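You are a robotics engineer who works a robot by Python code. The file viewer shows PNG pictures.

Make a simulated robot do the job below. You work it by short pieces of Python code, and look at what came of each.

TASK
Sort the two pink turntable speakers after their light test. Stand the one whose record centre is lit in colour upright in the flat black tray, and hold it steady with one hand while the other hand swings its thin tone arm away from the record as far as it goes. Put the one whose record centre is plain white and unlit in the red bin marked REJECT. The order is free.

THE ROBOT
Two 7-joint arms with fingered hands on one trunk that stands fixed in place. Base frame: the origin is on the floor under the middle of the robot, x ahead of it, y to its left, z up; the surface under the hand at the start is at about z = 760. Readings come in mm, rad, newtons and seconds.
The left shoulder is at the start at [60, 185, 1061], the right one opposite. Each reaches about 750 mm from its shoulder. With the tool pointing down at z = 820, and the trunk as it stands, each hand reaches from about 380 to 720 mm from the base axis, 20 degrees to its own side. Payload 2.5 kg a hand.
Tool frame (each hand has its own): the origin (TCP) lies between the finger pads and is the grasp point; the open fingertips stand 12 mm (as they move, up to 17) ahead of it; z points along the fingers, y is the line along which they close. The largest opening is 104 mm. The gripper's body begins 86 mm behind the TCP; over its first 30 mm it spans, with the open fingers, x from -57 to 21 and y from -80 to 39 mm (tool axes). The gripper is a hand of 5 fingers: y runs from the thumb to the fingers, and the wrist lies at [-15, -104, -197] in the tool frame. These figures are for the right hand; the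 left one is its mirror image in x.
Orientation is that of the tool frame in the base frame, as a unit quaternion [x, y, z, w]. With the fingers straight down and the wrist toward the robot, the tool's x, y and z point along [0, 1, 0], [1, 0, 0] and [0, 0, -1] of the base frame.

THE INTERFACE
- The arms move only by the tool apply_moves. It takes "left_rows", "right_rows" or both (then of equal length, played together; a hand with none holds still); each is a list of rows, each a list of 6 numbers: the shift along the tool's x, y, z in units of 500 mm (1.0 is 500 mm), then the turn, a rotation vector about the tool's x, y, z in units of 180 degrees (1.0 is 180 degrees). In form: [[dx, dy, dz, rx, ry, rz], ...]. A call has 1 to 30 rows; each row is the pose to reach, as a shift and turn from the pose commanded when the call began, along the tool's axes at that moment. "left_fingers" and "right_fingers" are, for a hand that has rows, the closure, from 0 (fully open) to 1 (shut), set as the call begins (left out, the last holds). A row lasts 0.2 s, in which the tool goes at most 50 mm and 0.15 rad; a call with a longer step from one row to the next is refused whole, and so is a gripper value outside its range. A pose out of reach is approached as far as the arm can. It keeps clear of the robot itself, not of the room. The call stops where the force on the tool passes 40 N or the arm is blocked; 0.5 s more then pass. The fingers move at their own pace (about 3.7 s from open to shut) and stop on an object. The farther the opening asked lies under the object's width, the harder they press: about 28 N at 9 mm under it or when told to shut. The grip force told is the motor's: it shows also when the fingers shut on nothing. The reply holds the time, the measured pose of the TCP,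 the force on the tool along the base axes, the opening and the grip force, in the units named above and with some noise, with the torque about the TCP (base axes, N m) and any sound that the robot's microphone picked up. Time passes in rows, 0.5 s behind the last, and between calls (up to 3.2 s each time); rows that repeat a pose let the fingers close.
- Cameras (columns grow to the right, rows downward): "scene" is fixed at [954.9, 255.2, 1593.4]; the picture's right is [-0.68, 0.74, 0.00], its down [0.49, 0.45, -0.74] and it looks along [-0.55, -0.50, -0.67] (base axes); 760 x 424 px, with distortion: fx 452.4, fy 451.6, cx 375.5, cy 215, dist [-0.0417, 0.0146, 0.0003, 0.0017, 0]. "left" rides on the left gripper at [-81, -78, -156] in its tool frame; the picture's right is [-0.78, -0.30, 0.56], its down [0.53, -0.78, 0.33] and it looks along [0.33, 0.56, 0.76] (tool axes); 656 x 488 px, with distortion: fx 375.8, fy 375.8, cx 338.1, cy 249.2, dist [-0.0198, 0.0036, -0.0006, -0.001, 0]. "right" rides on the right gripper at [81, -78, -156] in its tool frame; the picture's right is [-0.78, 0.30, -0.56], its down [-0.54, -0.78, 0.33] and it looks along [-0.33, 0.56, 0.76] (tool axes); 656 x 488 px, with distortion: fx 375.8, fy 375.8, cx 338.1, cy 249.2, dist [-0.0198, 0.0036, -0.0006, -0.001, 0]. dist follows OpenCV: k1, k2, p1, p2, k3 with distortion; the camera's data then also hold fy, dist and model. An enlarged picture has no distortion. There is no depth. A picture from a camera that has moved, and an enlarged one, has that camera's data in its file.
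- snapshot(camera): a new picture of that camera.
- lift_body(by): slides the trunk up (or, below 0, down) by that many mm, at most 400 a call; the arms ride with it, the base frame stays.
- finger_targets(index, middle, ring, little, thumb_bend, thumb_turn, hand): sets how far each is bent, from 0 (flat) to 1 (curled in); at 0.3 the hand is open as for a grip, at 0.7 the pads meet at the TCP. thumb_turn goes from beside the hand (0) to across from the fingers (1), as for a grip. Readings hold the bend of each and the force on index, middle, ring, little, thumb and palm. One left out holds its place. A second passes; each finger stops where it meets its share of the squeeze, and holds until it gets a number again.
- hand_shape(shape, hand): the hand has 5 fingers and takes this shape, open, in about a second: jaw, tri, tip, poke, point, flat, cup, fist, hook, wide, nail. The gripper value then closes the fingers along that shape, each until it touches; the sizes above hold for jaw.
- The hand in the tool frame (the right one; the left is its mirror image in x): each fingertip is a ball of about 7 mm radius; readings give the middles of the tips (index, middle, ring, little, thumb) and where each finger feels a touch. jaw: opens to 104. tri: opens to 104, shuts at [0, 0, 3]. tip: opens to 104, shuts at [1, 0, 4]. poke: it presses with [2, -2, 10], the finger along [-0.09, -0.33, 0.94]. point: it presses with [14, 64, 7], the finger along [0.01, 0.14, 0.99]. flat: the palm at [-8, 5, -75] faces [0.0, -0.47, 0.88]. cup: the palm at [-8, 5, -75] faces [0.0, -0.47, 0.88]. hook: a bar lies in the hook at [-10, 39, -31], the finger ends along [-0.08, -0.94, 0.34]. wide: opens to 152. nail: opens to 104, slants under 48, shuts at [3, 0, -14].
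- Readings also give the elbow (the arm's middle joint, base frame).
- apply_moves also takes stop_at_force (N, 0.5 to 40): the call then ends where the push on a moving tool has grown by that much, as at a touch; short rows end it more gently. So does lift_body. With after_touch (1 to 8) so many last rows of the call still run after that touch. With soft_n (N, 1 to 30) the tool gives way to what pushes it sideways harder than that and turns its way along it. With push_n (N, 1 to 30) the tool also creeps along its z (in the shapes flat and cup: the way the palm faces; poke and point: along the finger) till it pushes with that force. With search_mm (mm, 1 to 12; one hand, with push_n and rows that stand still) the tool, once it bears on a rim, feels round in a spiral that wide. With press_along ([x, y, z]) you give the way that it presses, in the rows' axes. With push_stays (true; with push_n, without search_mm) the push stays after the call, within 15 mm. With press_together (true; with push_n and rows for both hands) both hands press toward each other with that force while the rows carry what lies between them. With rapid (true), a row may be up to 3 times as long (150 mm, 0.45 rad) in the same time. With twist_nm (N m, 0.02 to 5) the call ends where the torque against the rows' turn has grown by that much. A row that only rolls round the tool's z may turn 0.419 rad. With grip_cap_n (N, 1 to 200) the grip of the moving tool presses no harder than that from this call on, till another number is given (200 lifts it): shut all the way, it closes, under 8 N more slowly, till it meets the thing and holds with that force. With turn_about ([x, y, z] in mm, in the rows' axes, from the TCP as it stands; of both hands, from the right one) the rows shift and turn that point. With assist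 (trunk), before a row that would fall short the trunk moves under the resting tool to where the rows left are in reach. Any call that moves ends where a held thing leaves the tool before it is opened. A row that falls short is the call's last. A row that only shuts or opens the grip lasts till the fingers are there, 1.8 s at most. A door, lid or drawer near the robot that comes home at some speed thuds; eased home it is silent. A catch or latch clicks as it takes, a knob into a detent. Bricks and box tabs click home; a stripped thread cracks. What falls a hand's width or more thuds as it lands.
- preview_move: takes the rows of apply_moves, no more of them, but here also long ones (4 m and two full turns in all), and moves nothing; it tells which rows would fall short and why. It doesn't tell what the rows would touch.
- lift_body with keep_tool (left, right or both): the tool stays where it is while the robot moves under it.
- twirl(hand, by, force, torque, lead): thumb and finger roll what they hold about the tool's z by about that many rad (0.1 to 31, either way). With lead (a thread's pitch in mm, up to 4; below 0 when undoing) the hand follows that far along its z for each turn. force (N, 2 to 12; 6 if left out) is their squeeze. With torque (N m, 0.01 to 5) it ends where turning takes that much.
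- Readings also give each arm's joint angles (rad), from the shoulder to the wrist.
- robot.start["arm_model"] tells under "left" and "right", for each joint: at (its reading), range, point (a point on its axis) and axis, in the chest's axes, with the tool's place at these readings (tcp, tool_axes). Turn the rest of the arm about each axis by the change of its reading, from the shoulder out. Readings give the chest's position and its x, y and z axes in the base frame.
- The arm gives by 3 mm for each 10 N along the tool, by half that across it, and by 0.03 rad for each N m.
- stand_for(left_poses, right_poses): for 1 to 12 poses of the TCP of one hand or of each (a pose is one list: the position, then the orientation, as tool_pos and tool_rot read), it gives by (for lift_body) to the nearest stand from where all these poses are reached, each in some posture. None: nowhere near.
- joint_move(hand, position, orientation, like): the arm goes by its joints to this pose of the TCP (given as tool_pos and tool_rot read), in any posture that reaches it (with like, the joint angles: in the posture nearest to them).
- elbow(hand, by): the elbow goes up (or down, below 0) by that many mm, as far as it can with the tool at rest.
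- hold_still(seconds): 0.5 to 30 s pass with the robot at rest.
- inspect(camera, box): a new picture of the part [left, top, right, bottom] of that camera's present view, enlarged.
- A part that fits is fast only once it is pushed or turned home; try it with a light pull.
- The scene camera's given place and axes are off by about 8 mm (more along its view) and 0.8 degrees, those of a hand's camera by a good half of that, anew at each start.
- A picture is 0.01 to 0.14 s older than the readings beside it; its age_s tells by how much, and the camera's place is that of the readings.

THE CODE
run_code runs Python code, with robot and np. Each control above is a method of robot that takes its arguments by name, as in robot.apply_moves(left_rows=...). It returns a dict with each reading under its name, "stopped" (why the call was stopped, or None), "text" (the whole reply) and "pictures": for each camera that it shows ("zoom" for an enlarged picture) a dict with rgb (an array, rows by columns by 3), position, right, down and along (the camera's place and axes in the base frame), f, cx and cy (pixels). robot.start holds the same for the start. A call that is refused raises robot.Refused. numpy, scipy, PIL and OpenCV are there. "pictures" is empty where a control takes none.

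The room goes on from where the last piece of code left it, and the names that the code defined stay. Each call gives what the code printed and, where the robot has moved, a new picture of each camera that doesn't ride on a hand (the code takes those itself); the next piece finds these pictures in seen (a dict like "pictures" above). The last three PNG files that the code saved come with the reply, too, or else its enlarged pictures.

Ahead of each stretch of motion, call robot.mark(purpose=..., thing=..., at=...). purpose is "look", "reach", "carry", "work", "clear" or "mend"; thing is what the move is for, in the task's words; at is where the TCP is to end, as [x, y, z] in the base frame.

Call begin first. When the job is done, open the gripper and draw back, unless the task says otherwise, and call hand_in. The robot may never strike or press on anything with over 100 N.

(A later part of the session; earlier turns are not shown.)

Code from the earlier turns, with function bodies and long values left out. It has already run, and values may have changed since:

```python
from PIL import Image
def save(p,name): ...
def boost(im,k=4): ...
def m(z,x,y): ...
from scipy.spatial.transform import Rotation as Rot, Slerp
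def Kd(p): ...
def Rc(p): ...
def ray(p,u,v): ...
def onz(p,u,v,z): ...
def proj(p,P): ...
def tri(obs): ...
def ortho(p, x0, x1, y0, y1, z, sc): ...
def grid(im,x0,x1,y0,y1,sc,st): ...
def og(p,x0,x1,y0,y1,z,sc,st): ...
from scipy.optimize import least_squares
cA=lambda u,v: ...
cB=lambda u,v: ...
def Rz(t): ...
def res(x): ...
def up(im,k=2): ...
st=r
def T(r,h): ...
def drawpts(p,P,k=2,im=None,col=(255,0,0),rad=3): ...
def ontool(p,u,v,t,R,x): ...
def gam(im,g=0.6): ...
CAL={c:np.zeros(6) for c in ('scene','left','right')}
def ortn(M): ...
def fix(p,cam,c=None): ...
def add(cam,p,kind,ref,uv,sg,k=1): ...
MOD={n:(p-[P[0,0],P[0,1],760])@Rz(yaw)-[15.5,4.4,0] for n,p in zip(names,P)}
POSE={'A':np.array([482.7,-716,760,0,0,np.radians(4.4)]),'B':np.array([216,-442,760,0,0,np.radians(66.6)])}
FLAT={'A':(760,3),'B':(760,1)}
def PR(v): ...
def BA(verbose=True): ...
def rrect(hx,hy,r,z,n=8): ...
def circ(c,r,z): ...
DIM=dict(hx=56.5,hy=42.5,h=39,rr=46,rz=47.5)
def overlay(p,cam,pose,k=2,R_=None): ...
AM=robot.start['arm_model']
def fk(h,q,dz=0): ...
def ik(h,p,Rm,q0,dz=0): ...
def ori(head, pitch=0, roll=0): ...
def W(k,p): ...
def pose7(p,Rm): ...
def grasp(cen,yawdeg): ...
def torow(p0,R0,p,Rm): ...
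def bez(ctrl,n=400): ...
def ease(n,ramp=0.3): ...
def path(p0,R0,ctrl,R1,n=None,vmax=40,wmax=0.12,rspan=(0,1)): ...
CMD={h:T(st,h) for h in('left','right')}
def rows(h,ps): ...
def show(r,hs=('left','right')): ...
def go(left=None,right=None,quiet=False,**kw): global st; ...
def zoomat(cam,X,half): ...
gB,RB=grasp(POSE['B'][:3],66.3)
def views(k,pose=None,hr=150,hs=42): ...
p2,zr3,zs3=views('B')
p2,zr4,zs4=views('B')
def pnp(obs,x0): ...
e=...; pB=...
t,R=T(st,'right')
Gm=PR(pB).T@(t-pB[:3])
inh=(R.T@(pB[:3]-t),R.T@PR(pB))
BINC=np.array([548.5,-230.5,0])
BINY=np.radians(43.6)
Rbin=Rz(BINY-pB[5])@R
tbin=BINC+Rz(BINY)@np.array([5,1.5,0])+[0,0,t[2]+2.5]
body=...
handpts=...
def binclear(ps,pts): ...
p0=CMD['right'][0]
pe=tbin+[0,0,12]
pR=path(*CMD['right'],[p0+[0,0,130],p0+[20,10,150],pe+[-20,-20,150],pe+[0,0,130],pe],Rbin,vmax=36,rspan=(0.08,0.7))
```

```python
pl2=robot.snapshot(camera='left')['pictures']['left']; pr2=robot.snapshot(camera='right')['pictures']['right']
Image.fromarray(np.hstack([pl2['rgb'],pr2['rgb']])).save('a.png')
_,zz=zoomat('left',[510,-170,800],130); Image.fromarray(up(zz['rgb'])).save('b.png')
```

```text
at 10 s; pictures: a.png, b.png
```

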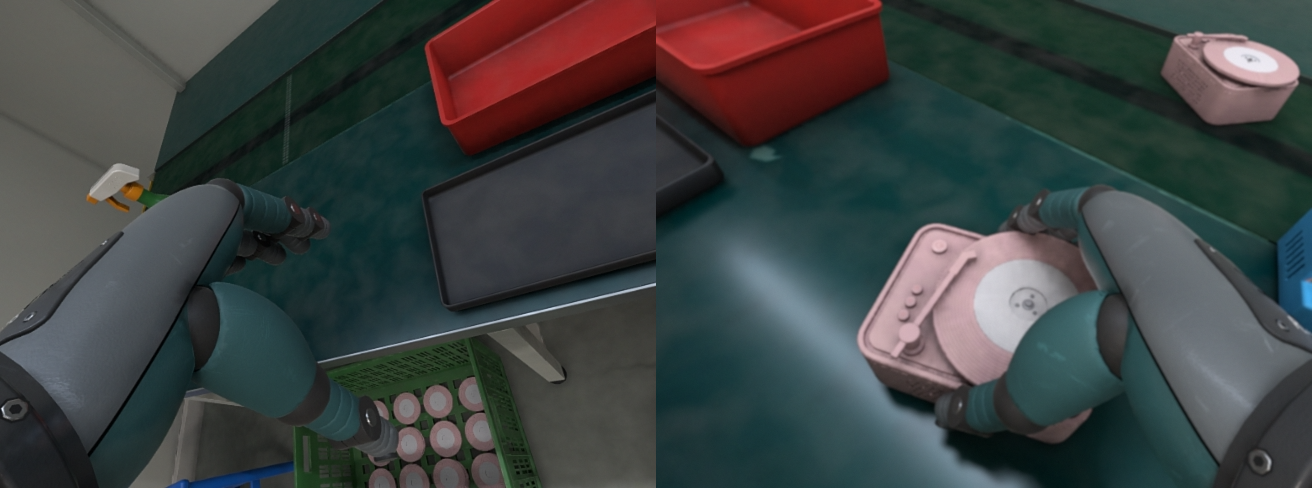

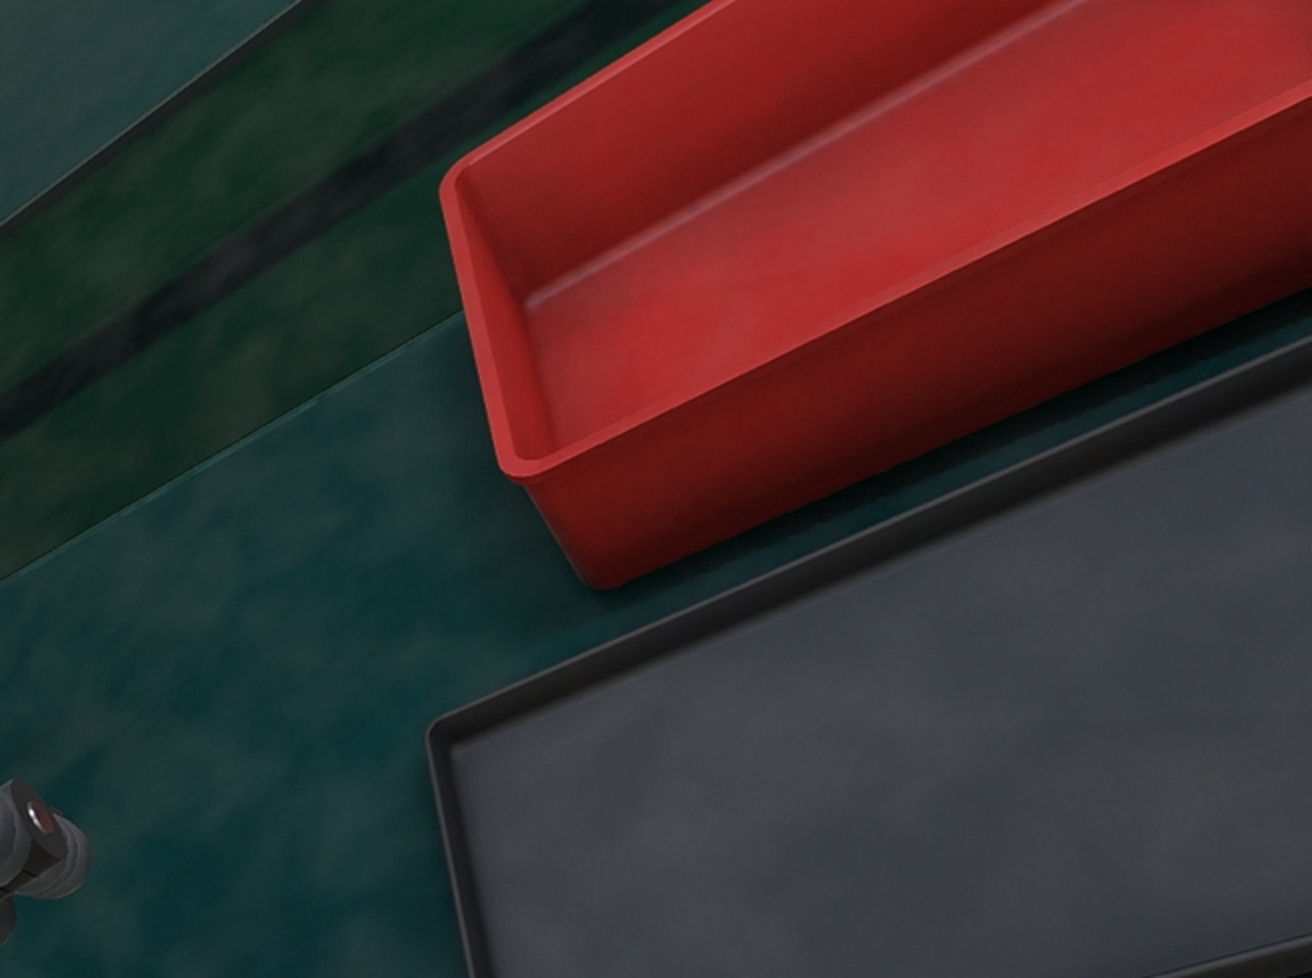

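```python
pR=path(*CMD['right'],[p0+[0,0,90],p0+[40,25,125],pe+[-20,-20,125],pe+[0,0,115],pe],Rbin,vmax=36,rspan=(0.08,0.7))
cl=binclear(pR,np.vstack([body@inh[1].T+inh[0],handpts])); print(cl); assert min(cl)>=12
robot.mark(purpose='carry',thing='unlit speaker to the red REJECT bin',at=[float(v) for v in tbin])
go(right=pR)
def heldpose():
    t,R=T(st,'right'); return np.r_[t+R@inh[0],Rot.from_matrix(R@inh[1]).as_euler('xyz')]
p3,zr5,zs5=views('B',heldpose(),hr=200,hs=75); print(heldpose())
```

```text
[188, 188, 182, 166, 141, 112, 84, 60, 47, 48, 49, 48, 44, 45, 33, 14, 14, 14, 14]
right err [-217.886 -136.934   95.1  ] [-0.001  0.005  0.184]
stopped: stopped in row 8 (right hand): the held thing left the tool; the commanded pose is now the measured one
time: 12.3
right_tool_pos: [333.2, -362.9, 900.2]
right_tool_rot: [0.848, 0.447, 0.261, -0.113]
right_ft_force: [0.3, 0.4, 0.5]
right_ft_torque: [-0.03, -0.04, 0.02]
right_finger_gap: 53.6
right_finger_force: 0.1
right_shape: wide
right_bend: [0.5, 0.5, 0.5, 0.5, 0.48, 1.0]
right_finger forces: [0.0, 0.0, 0.1, 0.1, 0.1, 0.1]
right_fingertips: [[6.3, 33.2, 3.7], [-11.2, 33.2, 4.2], [-27.0, 34.3, 0.3], [-43.2, 35.9, -11.8], [0.0, -34.6, 3.5]]
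right_joint angles: [1.016, 2.239, -1.326, 2.353, 1.337, -0.342, 1.201]
right_elbow: [-69.7, -410.4, 1146.6]
right joints allow a turn about the tool's z of: [2.094, 0.0]
trunk travel left (down, up): [-616.0, 234.0]
chest position: [1.8, -0.8, 1061.3]
stopped in row 8 (right hand): the held thing left the tool; the commanded pose is now the measured one
[ 334.429 -365.687  870.137   -0.001    0.007    0.945]
at 12 s; pictures: scene, a.png, b.png
```

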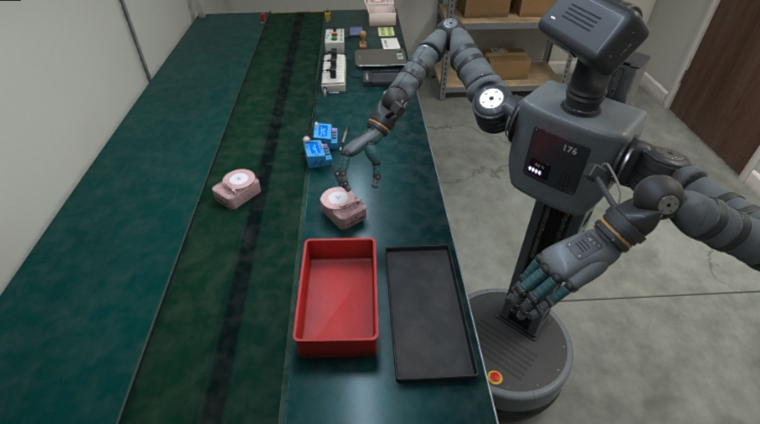

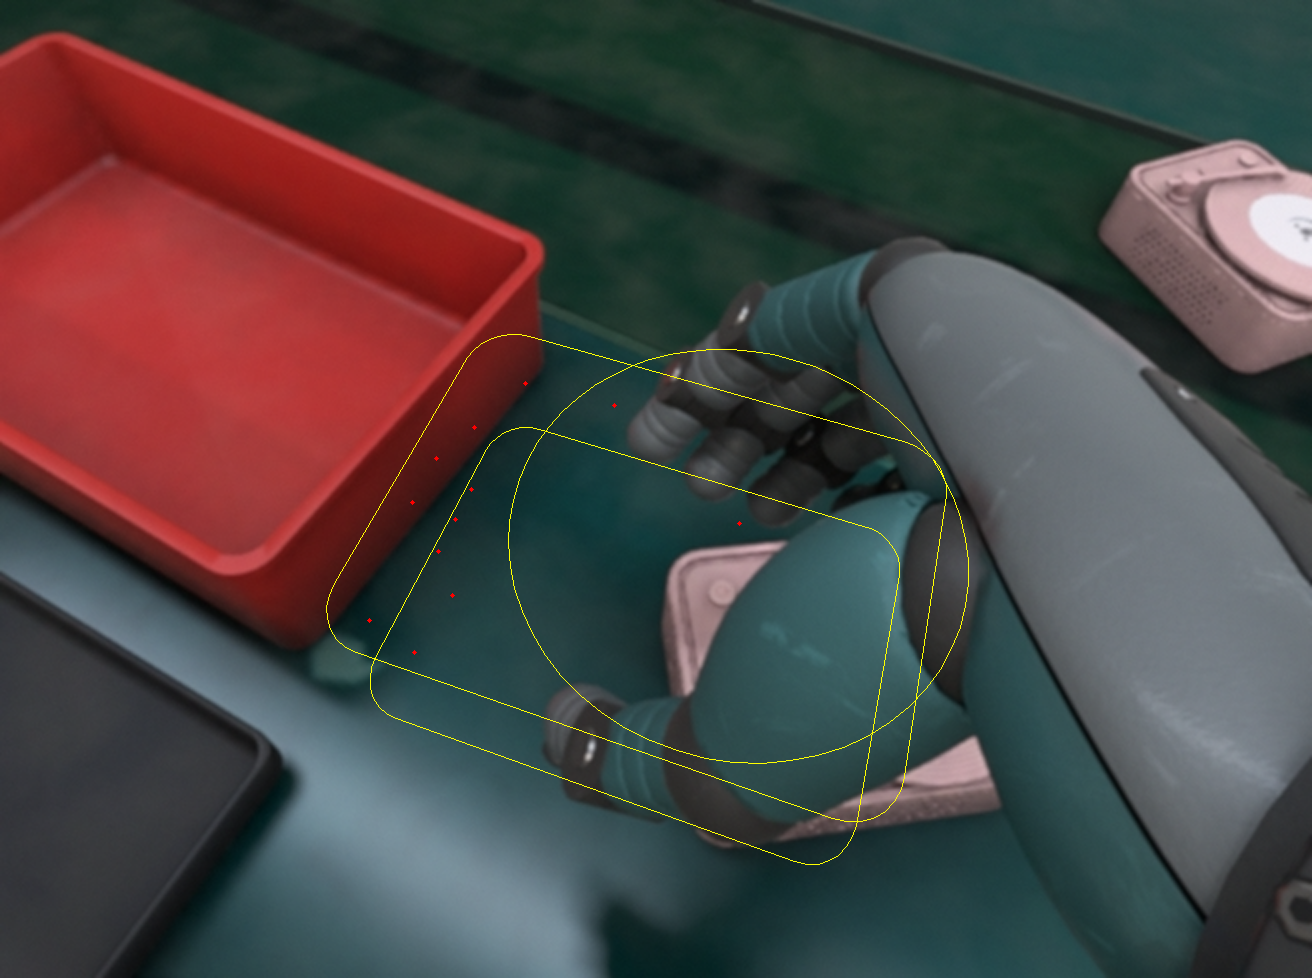

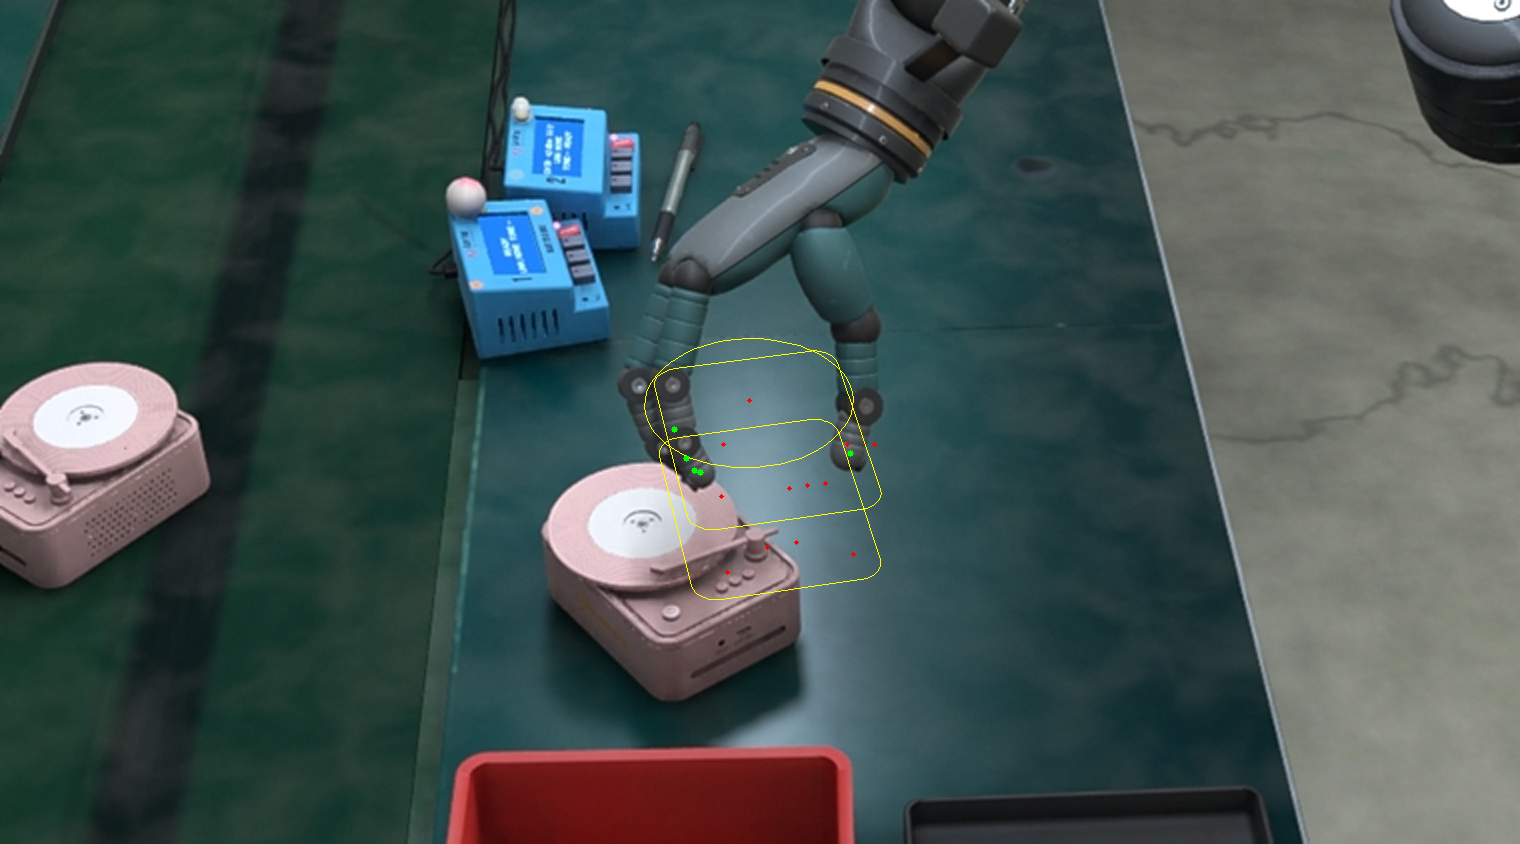

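```python
hb=onz(fix(zs5,'scene'),642/2,521/2,808); print(hb)
_,zs6=zoomat('scene',hb+[5,10,-20],33); Image.fromarray(up(zs6['rgb'])).save('a.png')
_,zr6=zoomat('right',hb+[5,10,-20],110); Image.fromarray(up(zr6['rgb'])).save('b.png')
_,zs7=zoomat('scene',T(st,'right')[0]+[0,0,30],33); Image.fromarray(gam(up(zs7['rgb']))).save('c.png')
```

```text
[ 330.428 -454.526  808.   ]
at 12 s; pictures: a.png, b.png, c.png
```

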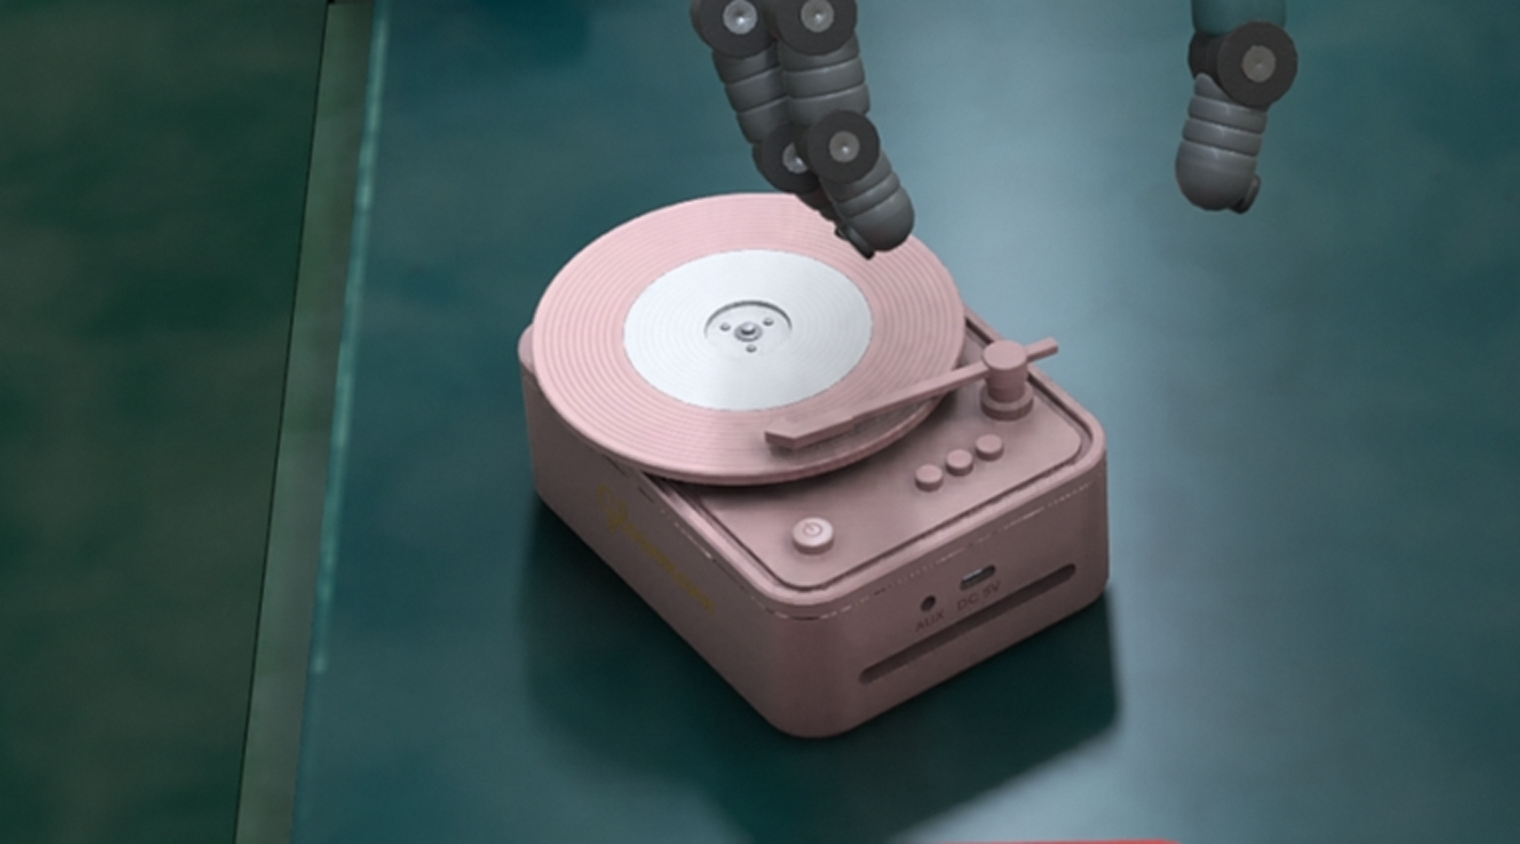

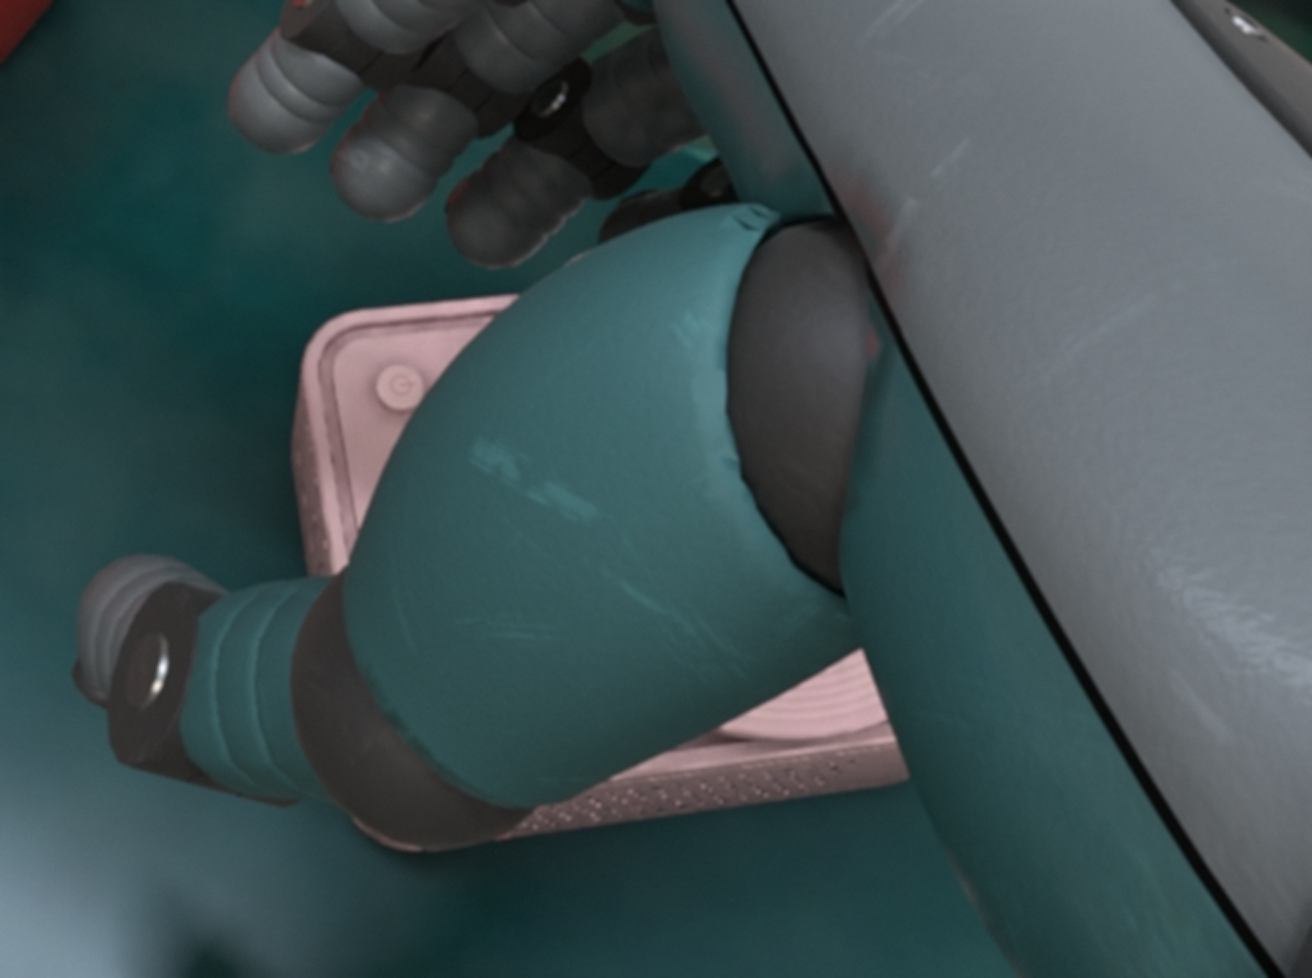

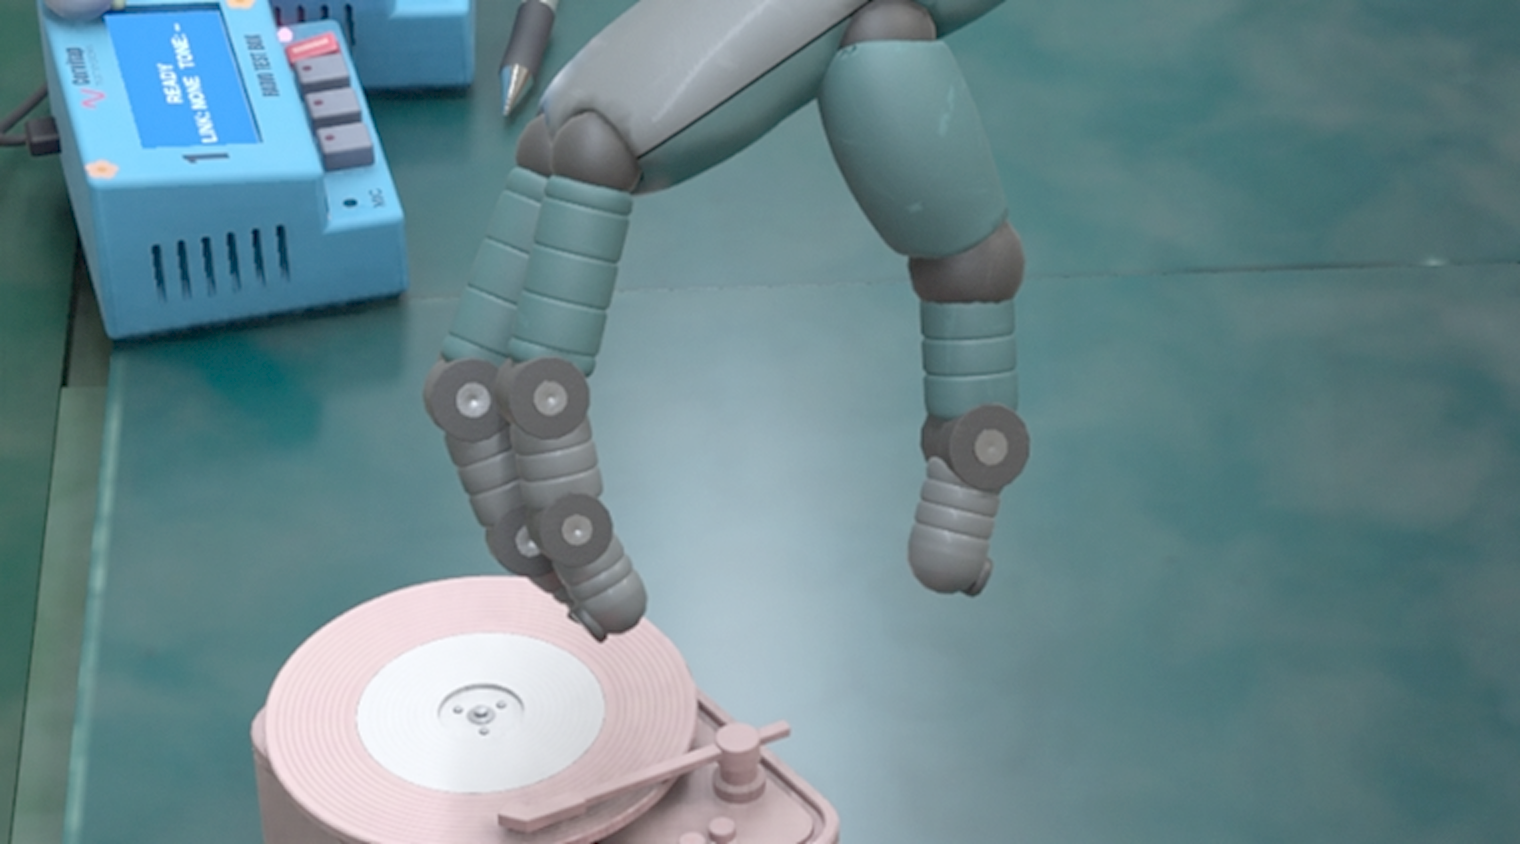

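```python
dB=dict(hub=(748,329),pow=(812,529),b1=(929,474),b2=(959,459),b3=(990,444),piv=(1005,355),aux=(928,603),usb=(979,576),s1=(859,680),s2=(1075,568))
for n,uv in dB.items(): add('scene',zs6,'m',('B2',n),uv,1.0,2)
add('right',zr6,'m',('B2','pow'),(401,384),1.5,2)
for n,uv in dict(hub=(769,446),pow=(477,275),b1=(413,414),b2=(394,453),b3=(375,497),piv=(400,550),tail=(356,627)).items(): add('right',zr3,'m',('B',n),uv,1.2,2)
POSE['B2']=np.array([329,-439,760,0,0,1.4]); FLAT['B2']=(760,2)
BA(False); print(POSE,CAL)
G=np.array([5,8,25.5]);GP,GR=3,35
gB,RB=grasp(POSE['B2'][:3],np.degrees(POSE['B2'][5])); print(gB)
qR=np.array(st['right_joint angles'])
for dz in (0,-100):
    q=qR
    for p_,R_ in((gB,RB),(gB+[0,0,90],RB),(tbin+[0,0,90],Rbin),(tbin,Rbin)):
        q,e=ik('right',p_,R_,q,dz); print(dz,q,round(e,1),fk('right',q,dz)[2][3].round())
pre=gB+Rz(POSE['B2'][5])@[0,-10,0]+[0,0,85]
pR=path(*CMD['right'],[pre+[0,0,30],pre,gB],RB,n=16)
print(np.array([PR(POSE['B2']).T@(p-POSE['B2'][:3]) for p,_ in pR]).round())
print(robot.preview_move(right_rows=rows('right',pR))['text'])
```

```text
res left k [ 509.454  -41.754 1070.56 ] [ -2.443 -13.197]
res scene m ('A', 'tail') [0.348 2.329]
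res scene m ('A', 'tip') [-3.399  0.072]
res scene m ('B', 'tip') [ 1.007 -2.001]
cost 38.65845153977378
{'A': array([ 471.39 , -727.466,  752.084,   -0.   ,    0.   ,    0.077]), 'B': array([ 214.558, -442.838,  760.355,    0.   ,   -0.   ,    1.16 ]), 'B2': array([ 329.933, -437.616,  760.045,   -0.   ,   -0.   ,    1.392])} {'scene': array([-0.474, -7.945, 14.241, -0.004,  0.   ,  0.007]), 'left': array([ 2.361, -1.199, -1.973, -0.002,  0.003,  0.008]), 'right': array([ 3.751, -2.223, -2.48 , -0.001, -0.004,  0.001])}
[ 322.952 -431.27   785.545]
0 [ 0.267  1.899 -1.235  1.621  0.494  0.626  1.734] 0.0 [  47. -446. 1130.]
0 [ 0.224  2.168 -1.129  1.729  0.481  0.72   1.911] 0.0 [  37. -418. 1197.]
0 [-0.766  2.556  0.293  1.931  0.69  -0.619  2.838] 0.0 [ 231. -329. 1212.]
0 [-1.121  2.489  0.426  1.837  0.391 -0.74   2.992] 0.0 [ 265. -342. 1140.]
-100 [ 0.114  2.228 -1.099  1.733  0.609  0.775  1.837] 0.0 [  51. -409. 1112.]
-100 [ 0.11   2.465 -1.058  1.71   0.602  0.953  2.031] 0.0 [  47. -367. 1161.]
-100 [-0.487  2.556  0.313  1.896  1.243 -0.588  2.321] 0.0 [ 183. -329. 1154.]
-100 [-0.788  2.437  0.419  1.934  0.778 -0.701  2.637] 0.0 [ 222. -353. 1097.]
[[ 72.  10. 140.]
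 [ 66.   9. 140.]
 [ 57.   7. 139.]
 [ 45.   5. 138.]
 [ 33.   3. 134.]
 [ 23.   2. 127.]
 [ 15.   1. 117.]
 [ 10.   1. 105.]
 [  8.   1.  93.]
 [  6.   2.  80.]
 [  5.   3.  67.]
 [  5.   5.  55.]
 [  5.   6.  43.]
 [  5.   7.  34.]
 [  5.   8.  28.]
 [  5.   8.  26.]]
every row is in reach
right fingertips at the last pose, as now bent (base frame): [[357.0, -431.0, 787.0], [355.0, -445.0, 777.0], [353.0, -460.0, 771.0], [351.0, -480.0, 772.0], [291.0, -423.0, 781.0]]
at 12 s; pictures: scene
```

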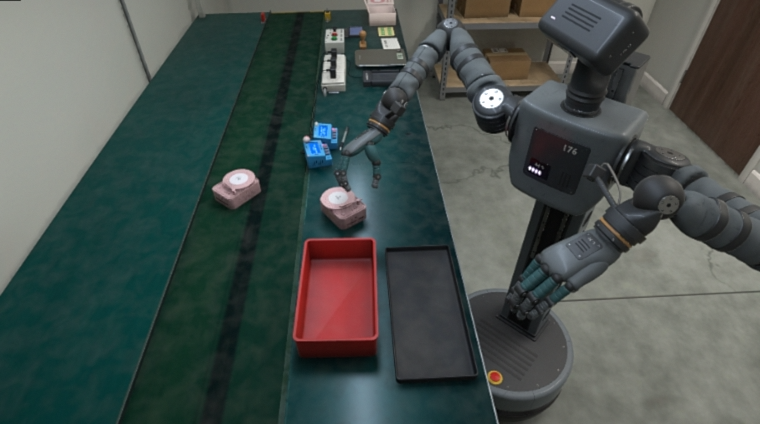

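```python
def ikz(h,p,Rm,q0,ez,dz=0):
    rg=np.array(AM[h]['range']); rg[5,1]=0
    def f(q):
        pp,RR,pts=fk(h,q,dz); return np.r_[pp-p,300*Rot.from_matrix(RR@Rm.T).as_rotvec(),(pts[3,2]-ez)*0.1]
    s_=least_squares(f,np.clip(q0,rg[:,0]+.02,rg[:,1]-.02),bounds=(rg[:,0]+.01,rg[:,1]-.01)); return s_.x,np.linalg.norm(s_.fun[:6])
q0=np.array([1.2,1.8,-1.6,2,1.6,-.8,.3])
for dz in (0,-90):
  for ez in (1050,980,920):
    print('dz',dz,'elbow z',ez)
    for nm,p_,R_ in(('now',*CMD['right']),('g',gB,RB),('up',gB+[0,0,90],RB),('overbin',tbin+[0,0,90],Rbin),('bin',tbin,Rbin)):
        q,e=ikz('right',p_,R_,q0,ez,dz); print('  ',nm,q,round(e,1),fk('right',q,dz)[2][3].round())
```

```text
dz 0 elbow z 1050
   now [ 1.639  2.194 -1.645  2.343  1.347 -0.729  1.031] 0.0 [ -82. -416. 1050.]
   g [ 1.592  1.941 -2.062  1.621  2.589 -0.641 -0.636] 0.0 [ -22. -443. 1050.]
   up [ 1.644  2.048 -1.741  1.728  2.265 -0.88  -0.218] 0.0 [ -47. -434. 1050.]
   overbin [ 1.496  1.067 -1.578  1.931  0.688 -1.146  2.06 ] 0.0 [ 207. -412. 1050.]
   bin [ 1.553  0.978 -1.989  1.837  0.444 -0.94   2.405] 0.0 [ 225. -399. 1050.]
dz 0 elbow z 980
   now [ 2.088  2.246 -1.868  2.343  1.303 -1.009  0.939] 0.0 [ -71. -407.  980.]
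   g [ 2.159  2.116 -2.271  1.621  2.068 -0.873 -0.319] 0.0 [ -39. -424.  980.]
   up [ 2.198  2.13  -1.966  1.728  1.928 -1.139 -0.041] 0.0 [ -39. -423.  980.]
   overbin [ 0.983  0.976 -0.926  1.931  0.582 -1.322  1.809] 0.0 [ 203. -399.  980.]
   bin [ 1.013  0.999 -1.292  1.837  0.403 -1.069  2.069] 0.0 [ 200. -401.  980.]
dz 0 elbow z 920
   now [ 2.456  2.342 -2.017  2.343  1.242 -1.271  0.851] 0.0 [ -45. -391.  920.]
   g [ 2.501  2.289 -2.28   1.621  1.756 -1.136 -0.209] 0.0 [ -30. -398.  920.]
   up [ 2.631  2.252 -2.067  1.728  1.671 -1.425  0.028] 0.0 [  -9. -405.  920.]
   overbin [ 0.707  0.771 -0.508  1.931  0.444 -1.462  1.557] 0.0 [ 203. -366.  920.]
   bin [ 0.637  0.863 -0.772  1.837  0.331 -1.169  1.783] 0.0 [ 181. -381.  920.]
dz -90 elbow z 1050
   now [ 1.13   2.274 -0.996  2.286  1.811 -0.69   0.947] 0.0 [ -82. -402. 1050.]
   g [ 0.903  2.051 -1.385  1.728  2.852 -0.682 -0.636] 0.1 [ -23. -433. 1040.]
   up [ 0.975  2.131 -1.136  1.718  2.641 -0.895 -0.286] 0.0 [ -42. -423. 1050.]
   overbin [ 2.144  1.004 -2.053  1.906  1.034 -1.092  2.045] 0.0 [ 199. -403. 1050.]
   bin [ 2.117  0.915 -2.382  1.931  0.756 -0.888  2.401] 0.0 [ 217. -390. 1050.]
dz -90 elbow z 980
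   now [ 1.559  2.14  -1.194  2.286  1.649 -0.987  1.011] 0.0 [ -70. -422.  980.]
   g [ 1.468  2.038 -1.658  1.728  2.384 -0.819 -0.295] 0.0 [ -44. -435.  980.]
   up [ 1.526  2.038 -1.357  1.718  2.246 -1.088 -0.013] 0.0 [ -44. -435.  980.]
   overbin [ 1.603  1.045 -1.37   1.906  0.901 -1.337  1.866] 0.0 [ 212. -408.  980.]
   bin [ 1.658  1.059 -1.778  1.931  0.71  -1.092  2.131] 0.0 [ 209. -410.  980.]
dz -90 elbow z 920
   now [ 2.051  2.079 -1.483  2.286  1.539 -1.257  1.018] 0.0 [ -42. -430.  920.]
   g [ 1.971  2.087 -1.884  1.728  2.061 -1.02  -0.102] 0.0 [ -46. -429.  920.]
   up [ 2.099  2.019 -1.642  1.719  1.977 -1.315  0.133] 0.0 [ -25. -437.  920.]
   overbin [ 1.195  0.93  -0.834  1.906  0.751 -1.531  1.686] 0.0 [ 226. -392.  920.]
   bin [ 1.182  1.037 -1.186  1.931  0.633 -1.248  1.919] 0.0 [ 204. -408.  920.]
at 12 s; pictures: none, as the robot has not moved
```

```python
robot.mark(purpose='mend',thing='unlit speaker that slipped',at=[float(v) for v in gB])
st=robot.lift_body(by=-90,keep_tool='right'); show(st)
if st['right_elbow'][2]>1020:
    st=robot.elbow(hand='right',by=float(990-st['right_elbow'][2])); show(st,['right'])
CMD={h:T(st,h) for h in('left','right')}
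pR=path(*CMD['right'],[pre+[0,0,30],pre,gB],RB,n=18)
print(np.array([PR(POSE['B2']).T@(p-POSE['B2'][:3]) for p,_ in pR]).round())
print(robot.preview_move(right_rows=rows('right',pR))['text'])
```

```text
stopped: None
time: 14.3
left_tool_pos: [430.8, 141.8, 911.9]
left_tool_rot: [0.865, 0.5, 0.023, 0.04]
left_ft_force: [-0.1, 0.0, 0.2]
left_ft_torque: [0.0, -0.03, 0.01]
left_finger_gap: 103.4
left_finger_force: 0.1
left_shape: jaw
left_bend: [0.3, 0.3, 0.3, 0.3, 0.3, 0.97]
left_finger forces: [0.0, 0.1, 0.1, 0.0, 0.0, 0.0]
left_fingertips: [[-6.4, 57.1, 2.7], [11.0, 59.1, 3.8], [28.4, 60.6, -0.2], [43.3, 57.3, -19.1], [0.2, -59.2, 1.7]]
left_joint angles: [1.78, 1.086, -1.288, 2.079, 1.529, -1.281, 0.529]
left_elbow: [202.2, 416.6, 1004.7]
right_tool_pos: [333.0, -362.4, 900.0]
right_tool_rot: [0.848, 0.447, 0.262, -0.112]
right_ft_force: [0.1, 0.4, 0.4]
right_ft_torque: [0.02, 0.01, -0.01]
right_finger_gap: 53.3
right_finger_force: 0.0
right_shape: wide
right_bend: [0.5, 0.5, 0.5, 0.5, 0.48, 1.0]
right_finger forces: [0.1, 0.1, 0.0, 0.1, 0.0, 0.0]
right_fingertips: [[6.3, 33.2, 3.7], [-11.2, 33.2, 4.2], [-27.0, 34.3, 0.3], [-43.2, 35.9, -11.8], [0.0, -34.6, 3.5]]
right_joint angles: [1.072, 2.313, -0.97, 2.292, 1.861, -0.641, 0.92]
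right_elbow: [-82.1, -395.2, 1062.0]
trunk travel left (down, up): [-526.0, 324.0]
chest position: [2.0, 0.0, 968.9]
stopped: None
time: 15.6
right_tool_pos: [333.3, -363.7, 900.2]
right_tool_rot: [0.848, 0.447, 0.262, -0.112]
right_ft_force: [0.0, 0.8, 0.1]
right_ft_torque: [-0.02, 0.05, -0.02]
right_finger_gap: 53.3
right_finger_force: 0.1
right_shape: wide
right_bend: [0.5, 0.5, 0.5, 0.5, 0.48, 1.0]
right_finger forces: [0.0, 0.0, 0.1, 0.0, 0.0, 0.0]
right_fingertips: [[6.3, 33.2, 3.7], [-11.2, 33.2, 4.2], [-27.0, 34.3, 0.3], [-43.2, 35.9, -11.8], [0.0, -34.6, 3.5]]
right_joint angles: [1.504, 2.164, -1.159, 2.293, 1.67, -0.951, 1.007]
right_elbow: [-73.3, -419.4, 985.8]
trunk travel left (down, up): [-526.0, 324.0]
chest position: [2.1, -0.1, 969.4]
[[ 72.  10. 140.]
 [ 67.   9. 140.]
 [ 60.   7. 140.]
 [ 50.   6. 139.]
 [ 39.   4. 136.]
 [ 29.   2. 132.]
 [ 20.   1. 125.]
 [ 14.   1. 116.]
 [ 10.   1. 105.]
 [  8.   1.  94.]
 [  6.   2.  83.]
 [  6.   3.  71.]
 [  5.   4.  60.]
 [  5.   5.  49.]
 [  5.   6.  39.]
 [  5.   7.  32.]
 [  5.   8.  27.]
 [  5.   8.  26.]]
every row is in reach
right fingertips at the last pose, as now bent (base frame): [[357.0, -430.0, 787.0], [354.0, -444.0, 777.0], [353.0, -459.0, 771.0], [350.0, -479.0, 772.0], [290.0, -422.0, 781.0]]
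at 16 s; pictures: scene
```

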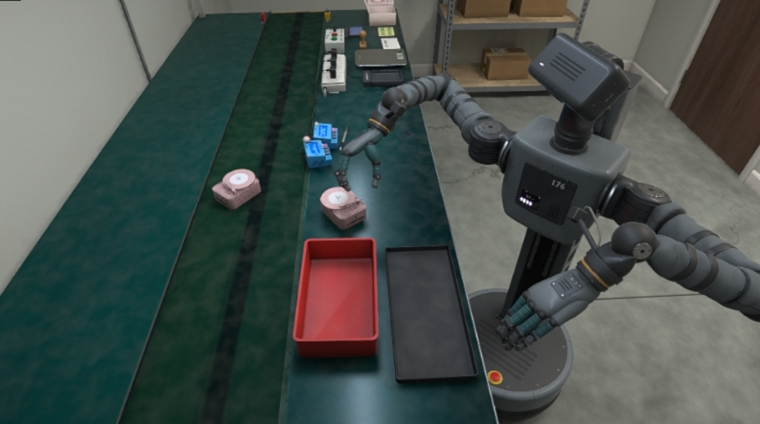

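```python
robot.mark(purpose='mend',thing='unlit speaker that slipped',at=[float(v) for v in gB])
go(right=pR,right_fingers=0.11,grip_cap_n=200)
p2,zr7,zs8=views('B2')
```

```text
right err [-0.952  0.87  -0.445] [0.001 0.003 0.001]
stopped: None
time: 19.5
right_tool_pos: [322.0, -430.4, 785.1]
right_tool_rot: [0.737, 0.605, 0.246, -0.175]
right_ft_force: [-0.4, -0.2, 0.0]
right_ft_torque: [0.01, -0.02, 0.02]
right_finger_gap: 134.5
right_finger_force: 0.2
right_shape: wide
right_bend: [0.2, 0.21, 0.2, 0.1, 0.0, 1.0]
right_finger forces: [0.0, 0.0, 0.0, 0.1, 0.0, 0.0]
right_fingertips: [[5.6, 74.9, -7.7], [-10.7, 74.5, -6.2], [-27.7, 75.4, -10.3], [-44.0, 71.0, -30.1], [0.1, -75.3, -7.6]]
right_joint angles: [1.717, 2.068, -1.768, 1.745, 2.21, -0.913, -0.18]
right_elbow: [-51.1, -431.9, 948.5]
right joints allow a turn about the tool's z of: [2.094, -1.047]
trunk travel left (down, up): [-526.0, 324.0]
chest position: [2.2, -0.4, 969.4]
at 20 s; pictures: scene, a.png, b.png
```

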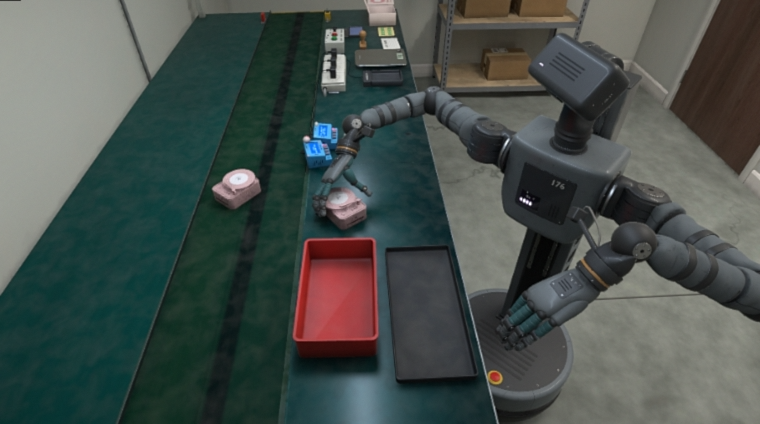

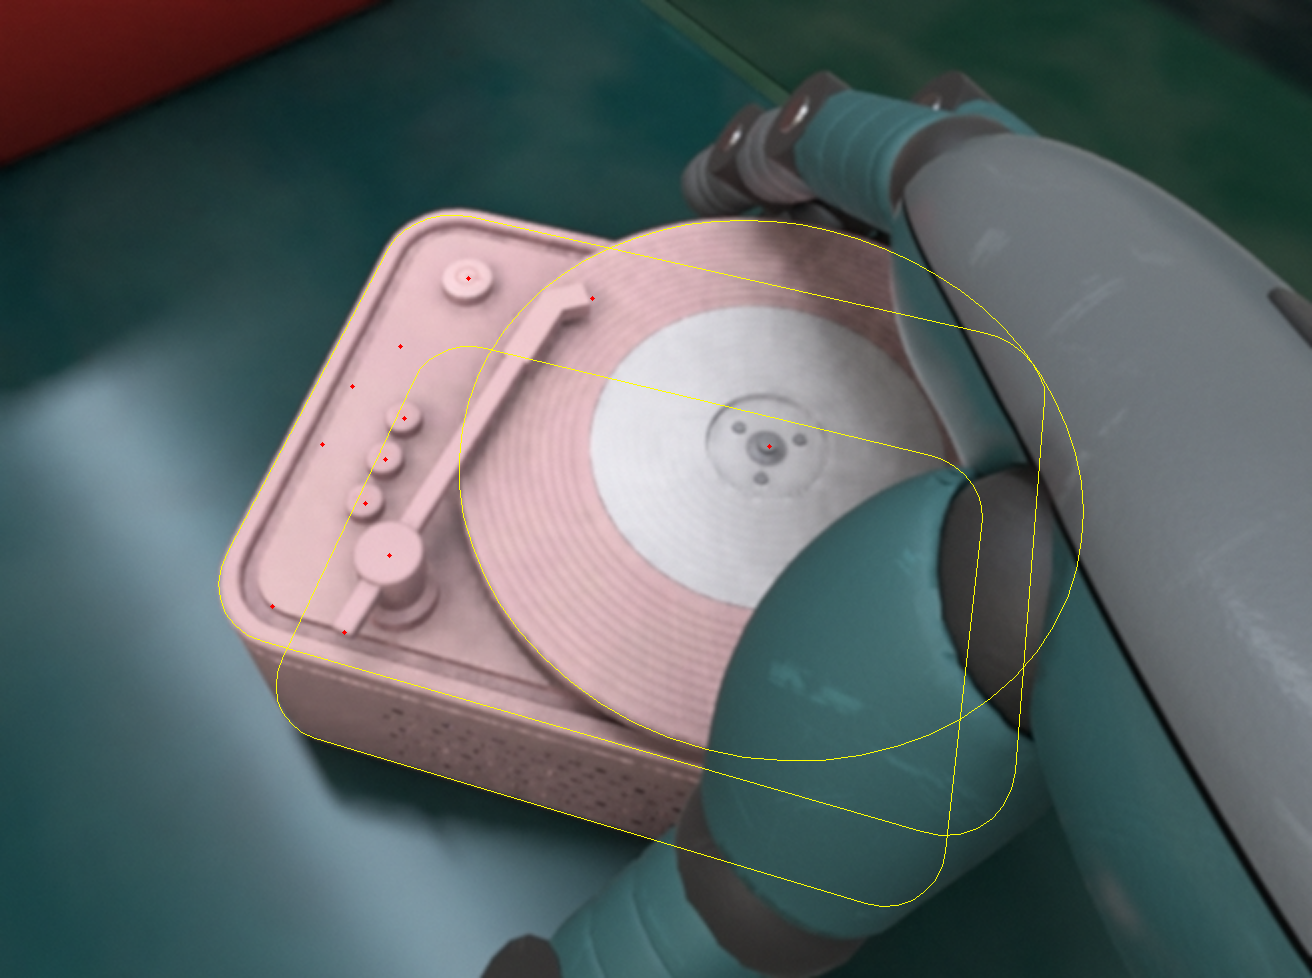

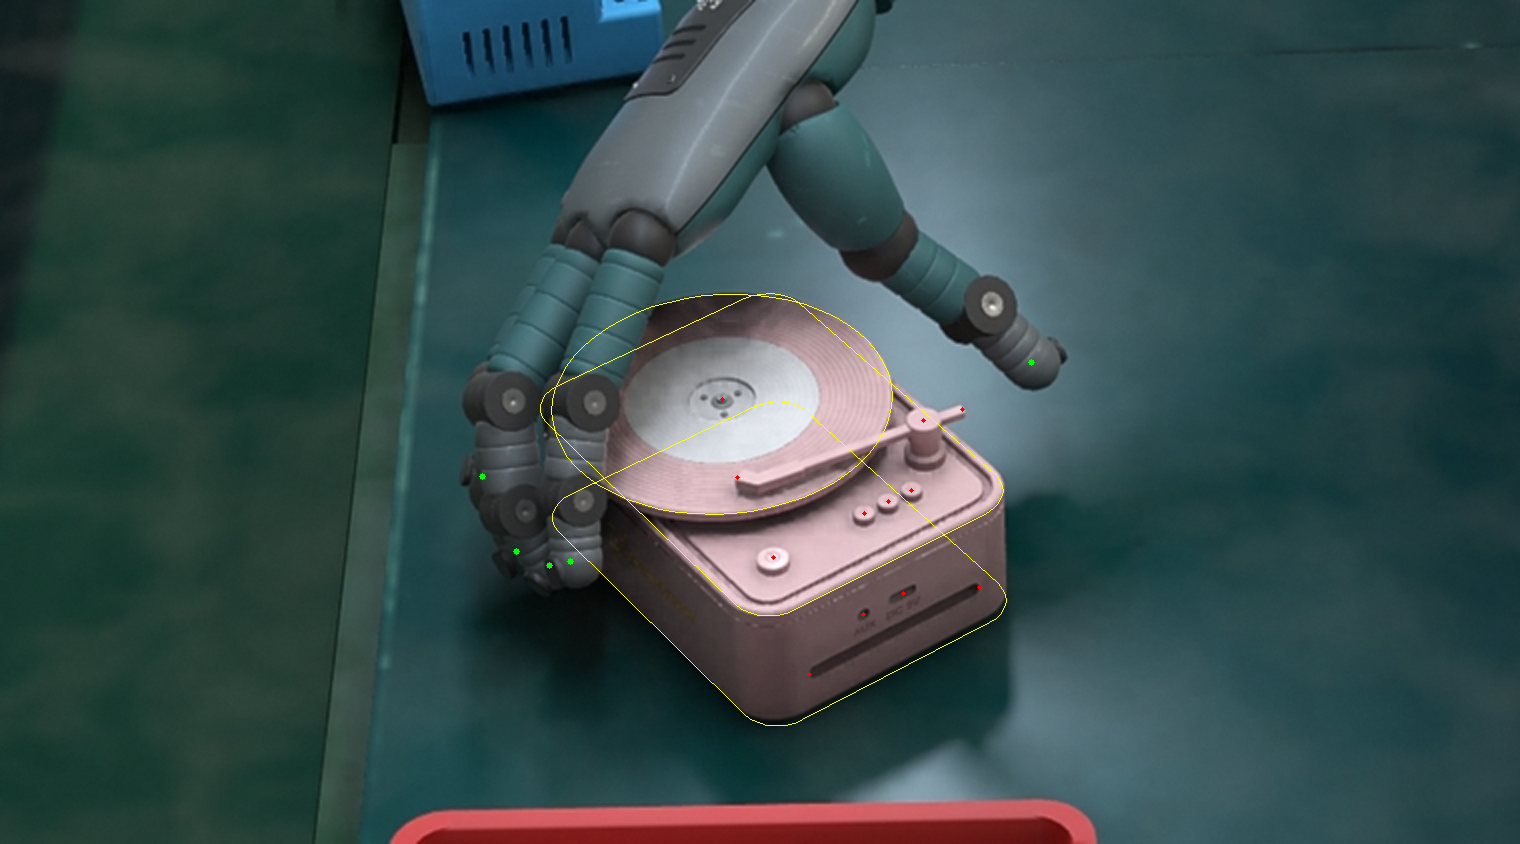

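```python
t4=np.array([208.0,-437.4,790.6]);R4=Rot.from_quat([0.806,0.519,0.253,-0.135]).as_matrix()
t7=np.array([333.2,-362.9,900.2]);R7=Rot.from_quat([0.848,0.447,0.261,-0.113]).as_matrix()
for nm,p_,tt,RR,L in (('grasp',zs4,t4,R4,[('iPIP',627,362,17),('iDIP',620,455,15),('itip',615,512,6),('mPIP',567,365,0),('tIP',952,371,10.5),('tMCP',905,255,3)]),
  ('free53',zs7,t7,R7,[('iPIP',551,398,17),('iDIP',577,530,15),('itip',612,603,6),('mPIP',472,399,0),('mDIP',530,540,-2),('tIP',990,446,10.5),('tMCP',967,262,3),('ttip',948,553,0)])):
    for n,u,v,x in L: print(nm,n,ontool(fix(p_,'scene'),u/2-.25,v/2-.25,tt,RR,x))
tc=np.array([[5.5,51.8,-14.6],[-10.2,46.4,3.9],[-27.6,46.0,-0.3],[-39.9,43.0,-33.5],[1.1,-38.7,2.6]])
loc=(tc@R4.T+t4-pB[:3])@PR(pB); print(loc, np.linalg.norm(loc[:,:2]-MOD['hub'][:2],axis=1))
Image.fromarray(gam(up(zs4['rgb'][60:360,230:520],4))).save('a.png')
```

```text
grasp iPIP [ 17.     48.889 -39.472]
grasp iDIP [ 15.     55.251 -14.636]
grasp itip [ 6.    57.085  1.573]
grasp mPIP [  0.     60.972 -40.636]
grasp tIP [ 10.5   -47.248 -17.153]
grasp tMCP [  3.    -42.192 -51.42 ]
free53 iPIP [ 17.     41.985 -35.492]
free53 iDIP [ 15.     39.343 -10.305]
free53 itip [ 6.    32.913  5.039]
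free53 mPIP [  0.     54.748 -35.627]
free53 mDIP [-2.    46.266 -7.765]
free53 tIP [ 10.5   -41.685 -17.349]
free53 tMCP [  3.   -41.9  -52.08]
free53 ttip [  0.    -33.772   3.219]
[[ -1.442 -48.57   47.401]
 [ -4.434 -44.199  23.114]
 [-21.276 -44.267  17.039]
 [-49.858 -40.784  37.859]
 [  3.175  41.235  26.926]] [46.926 41.882 40.803 50.33  48.865]
at 20 s; pictures: a.png
```

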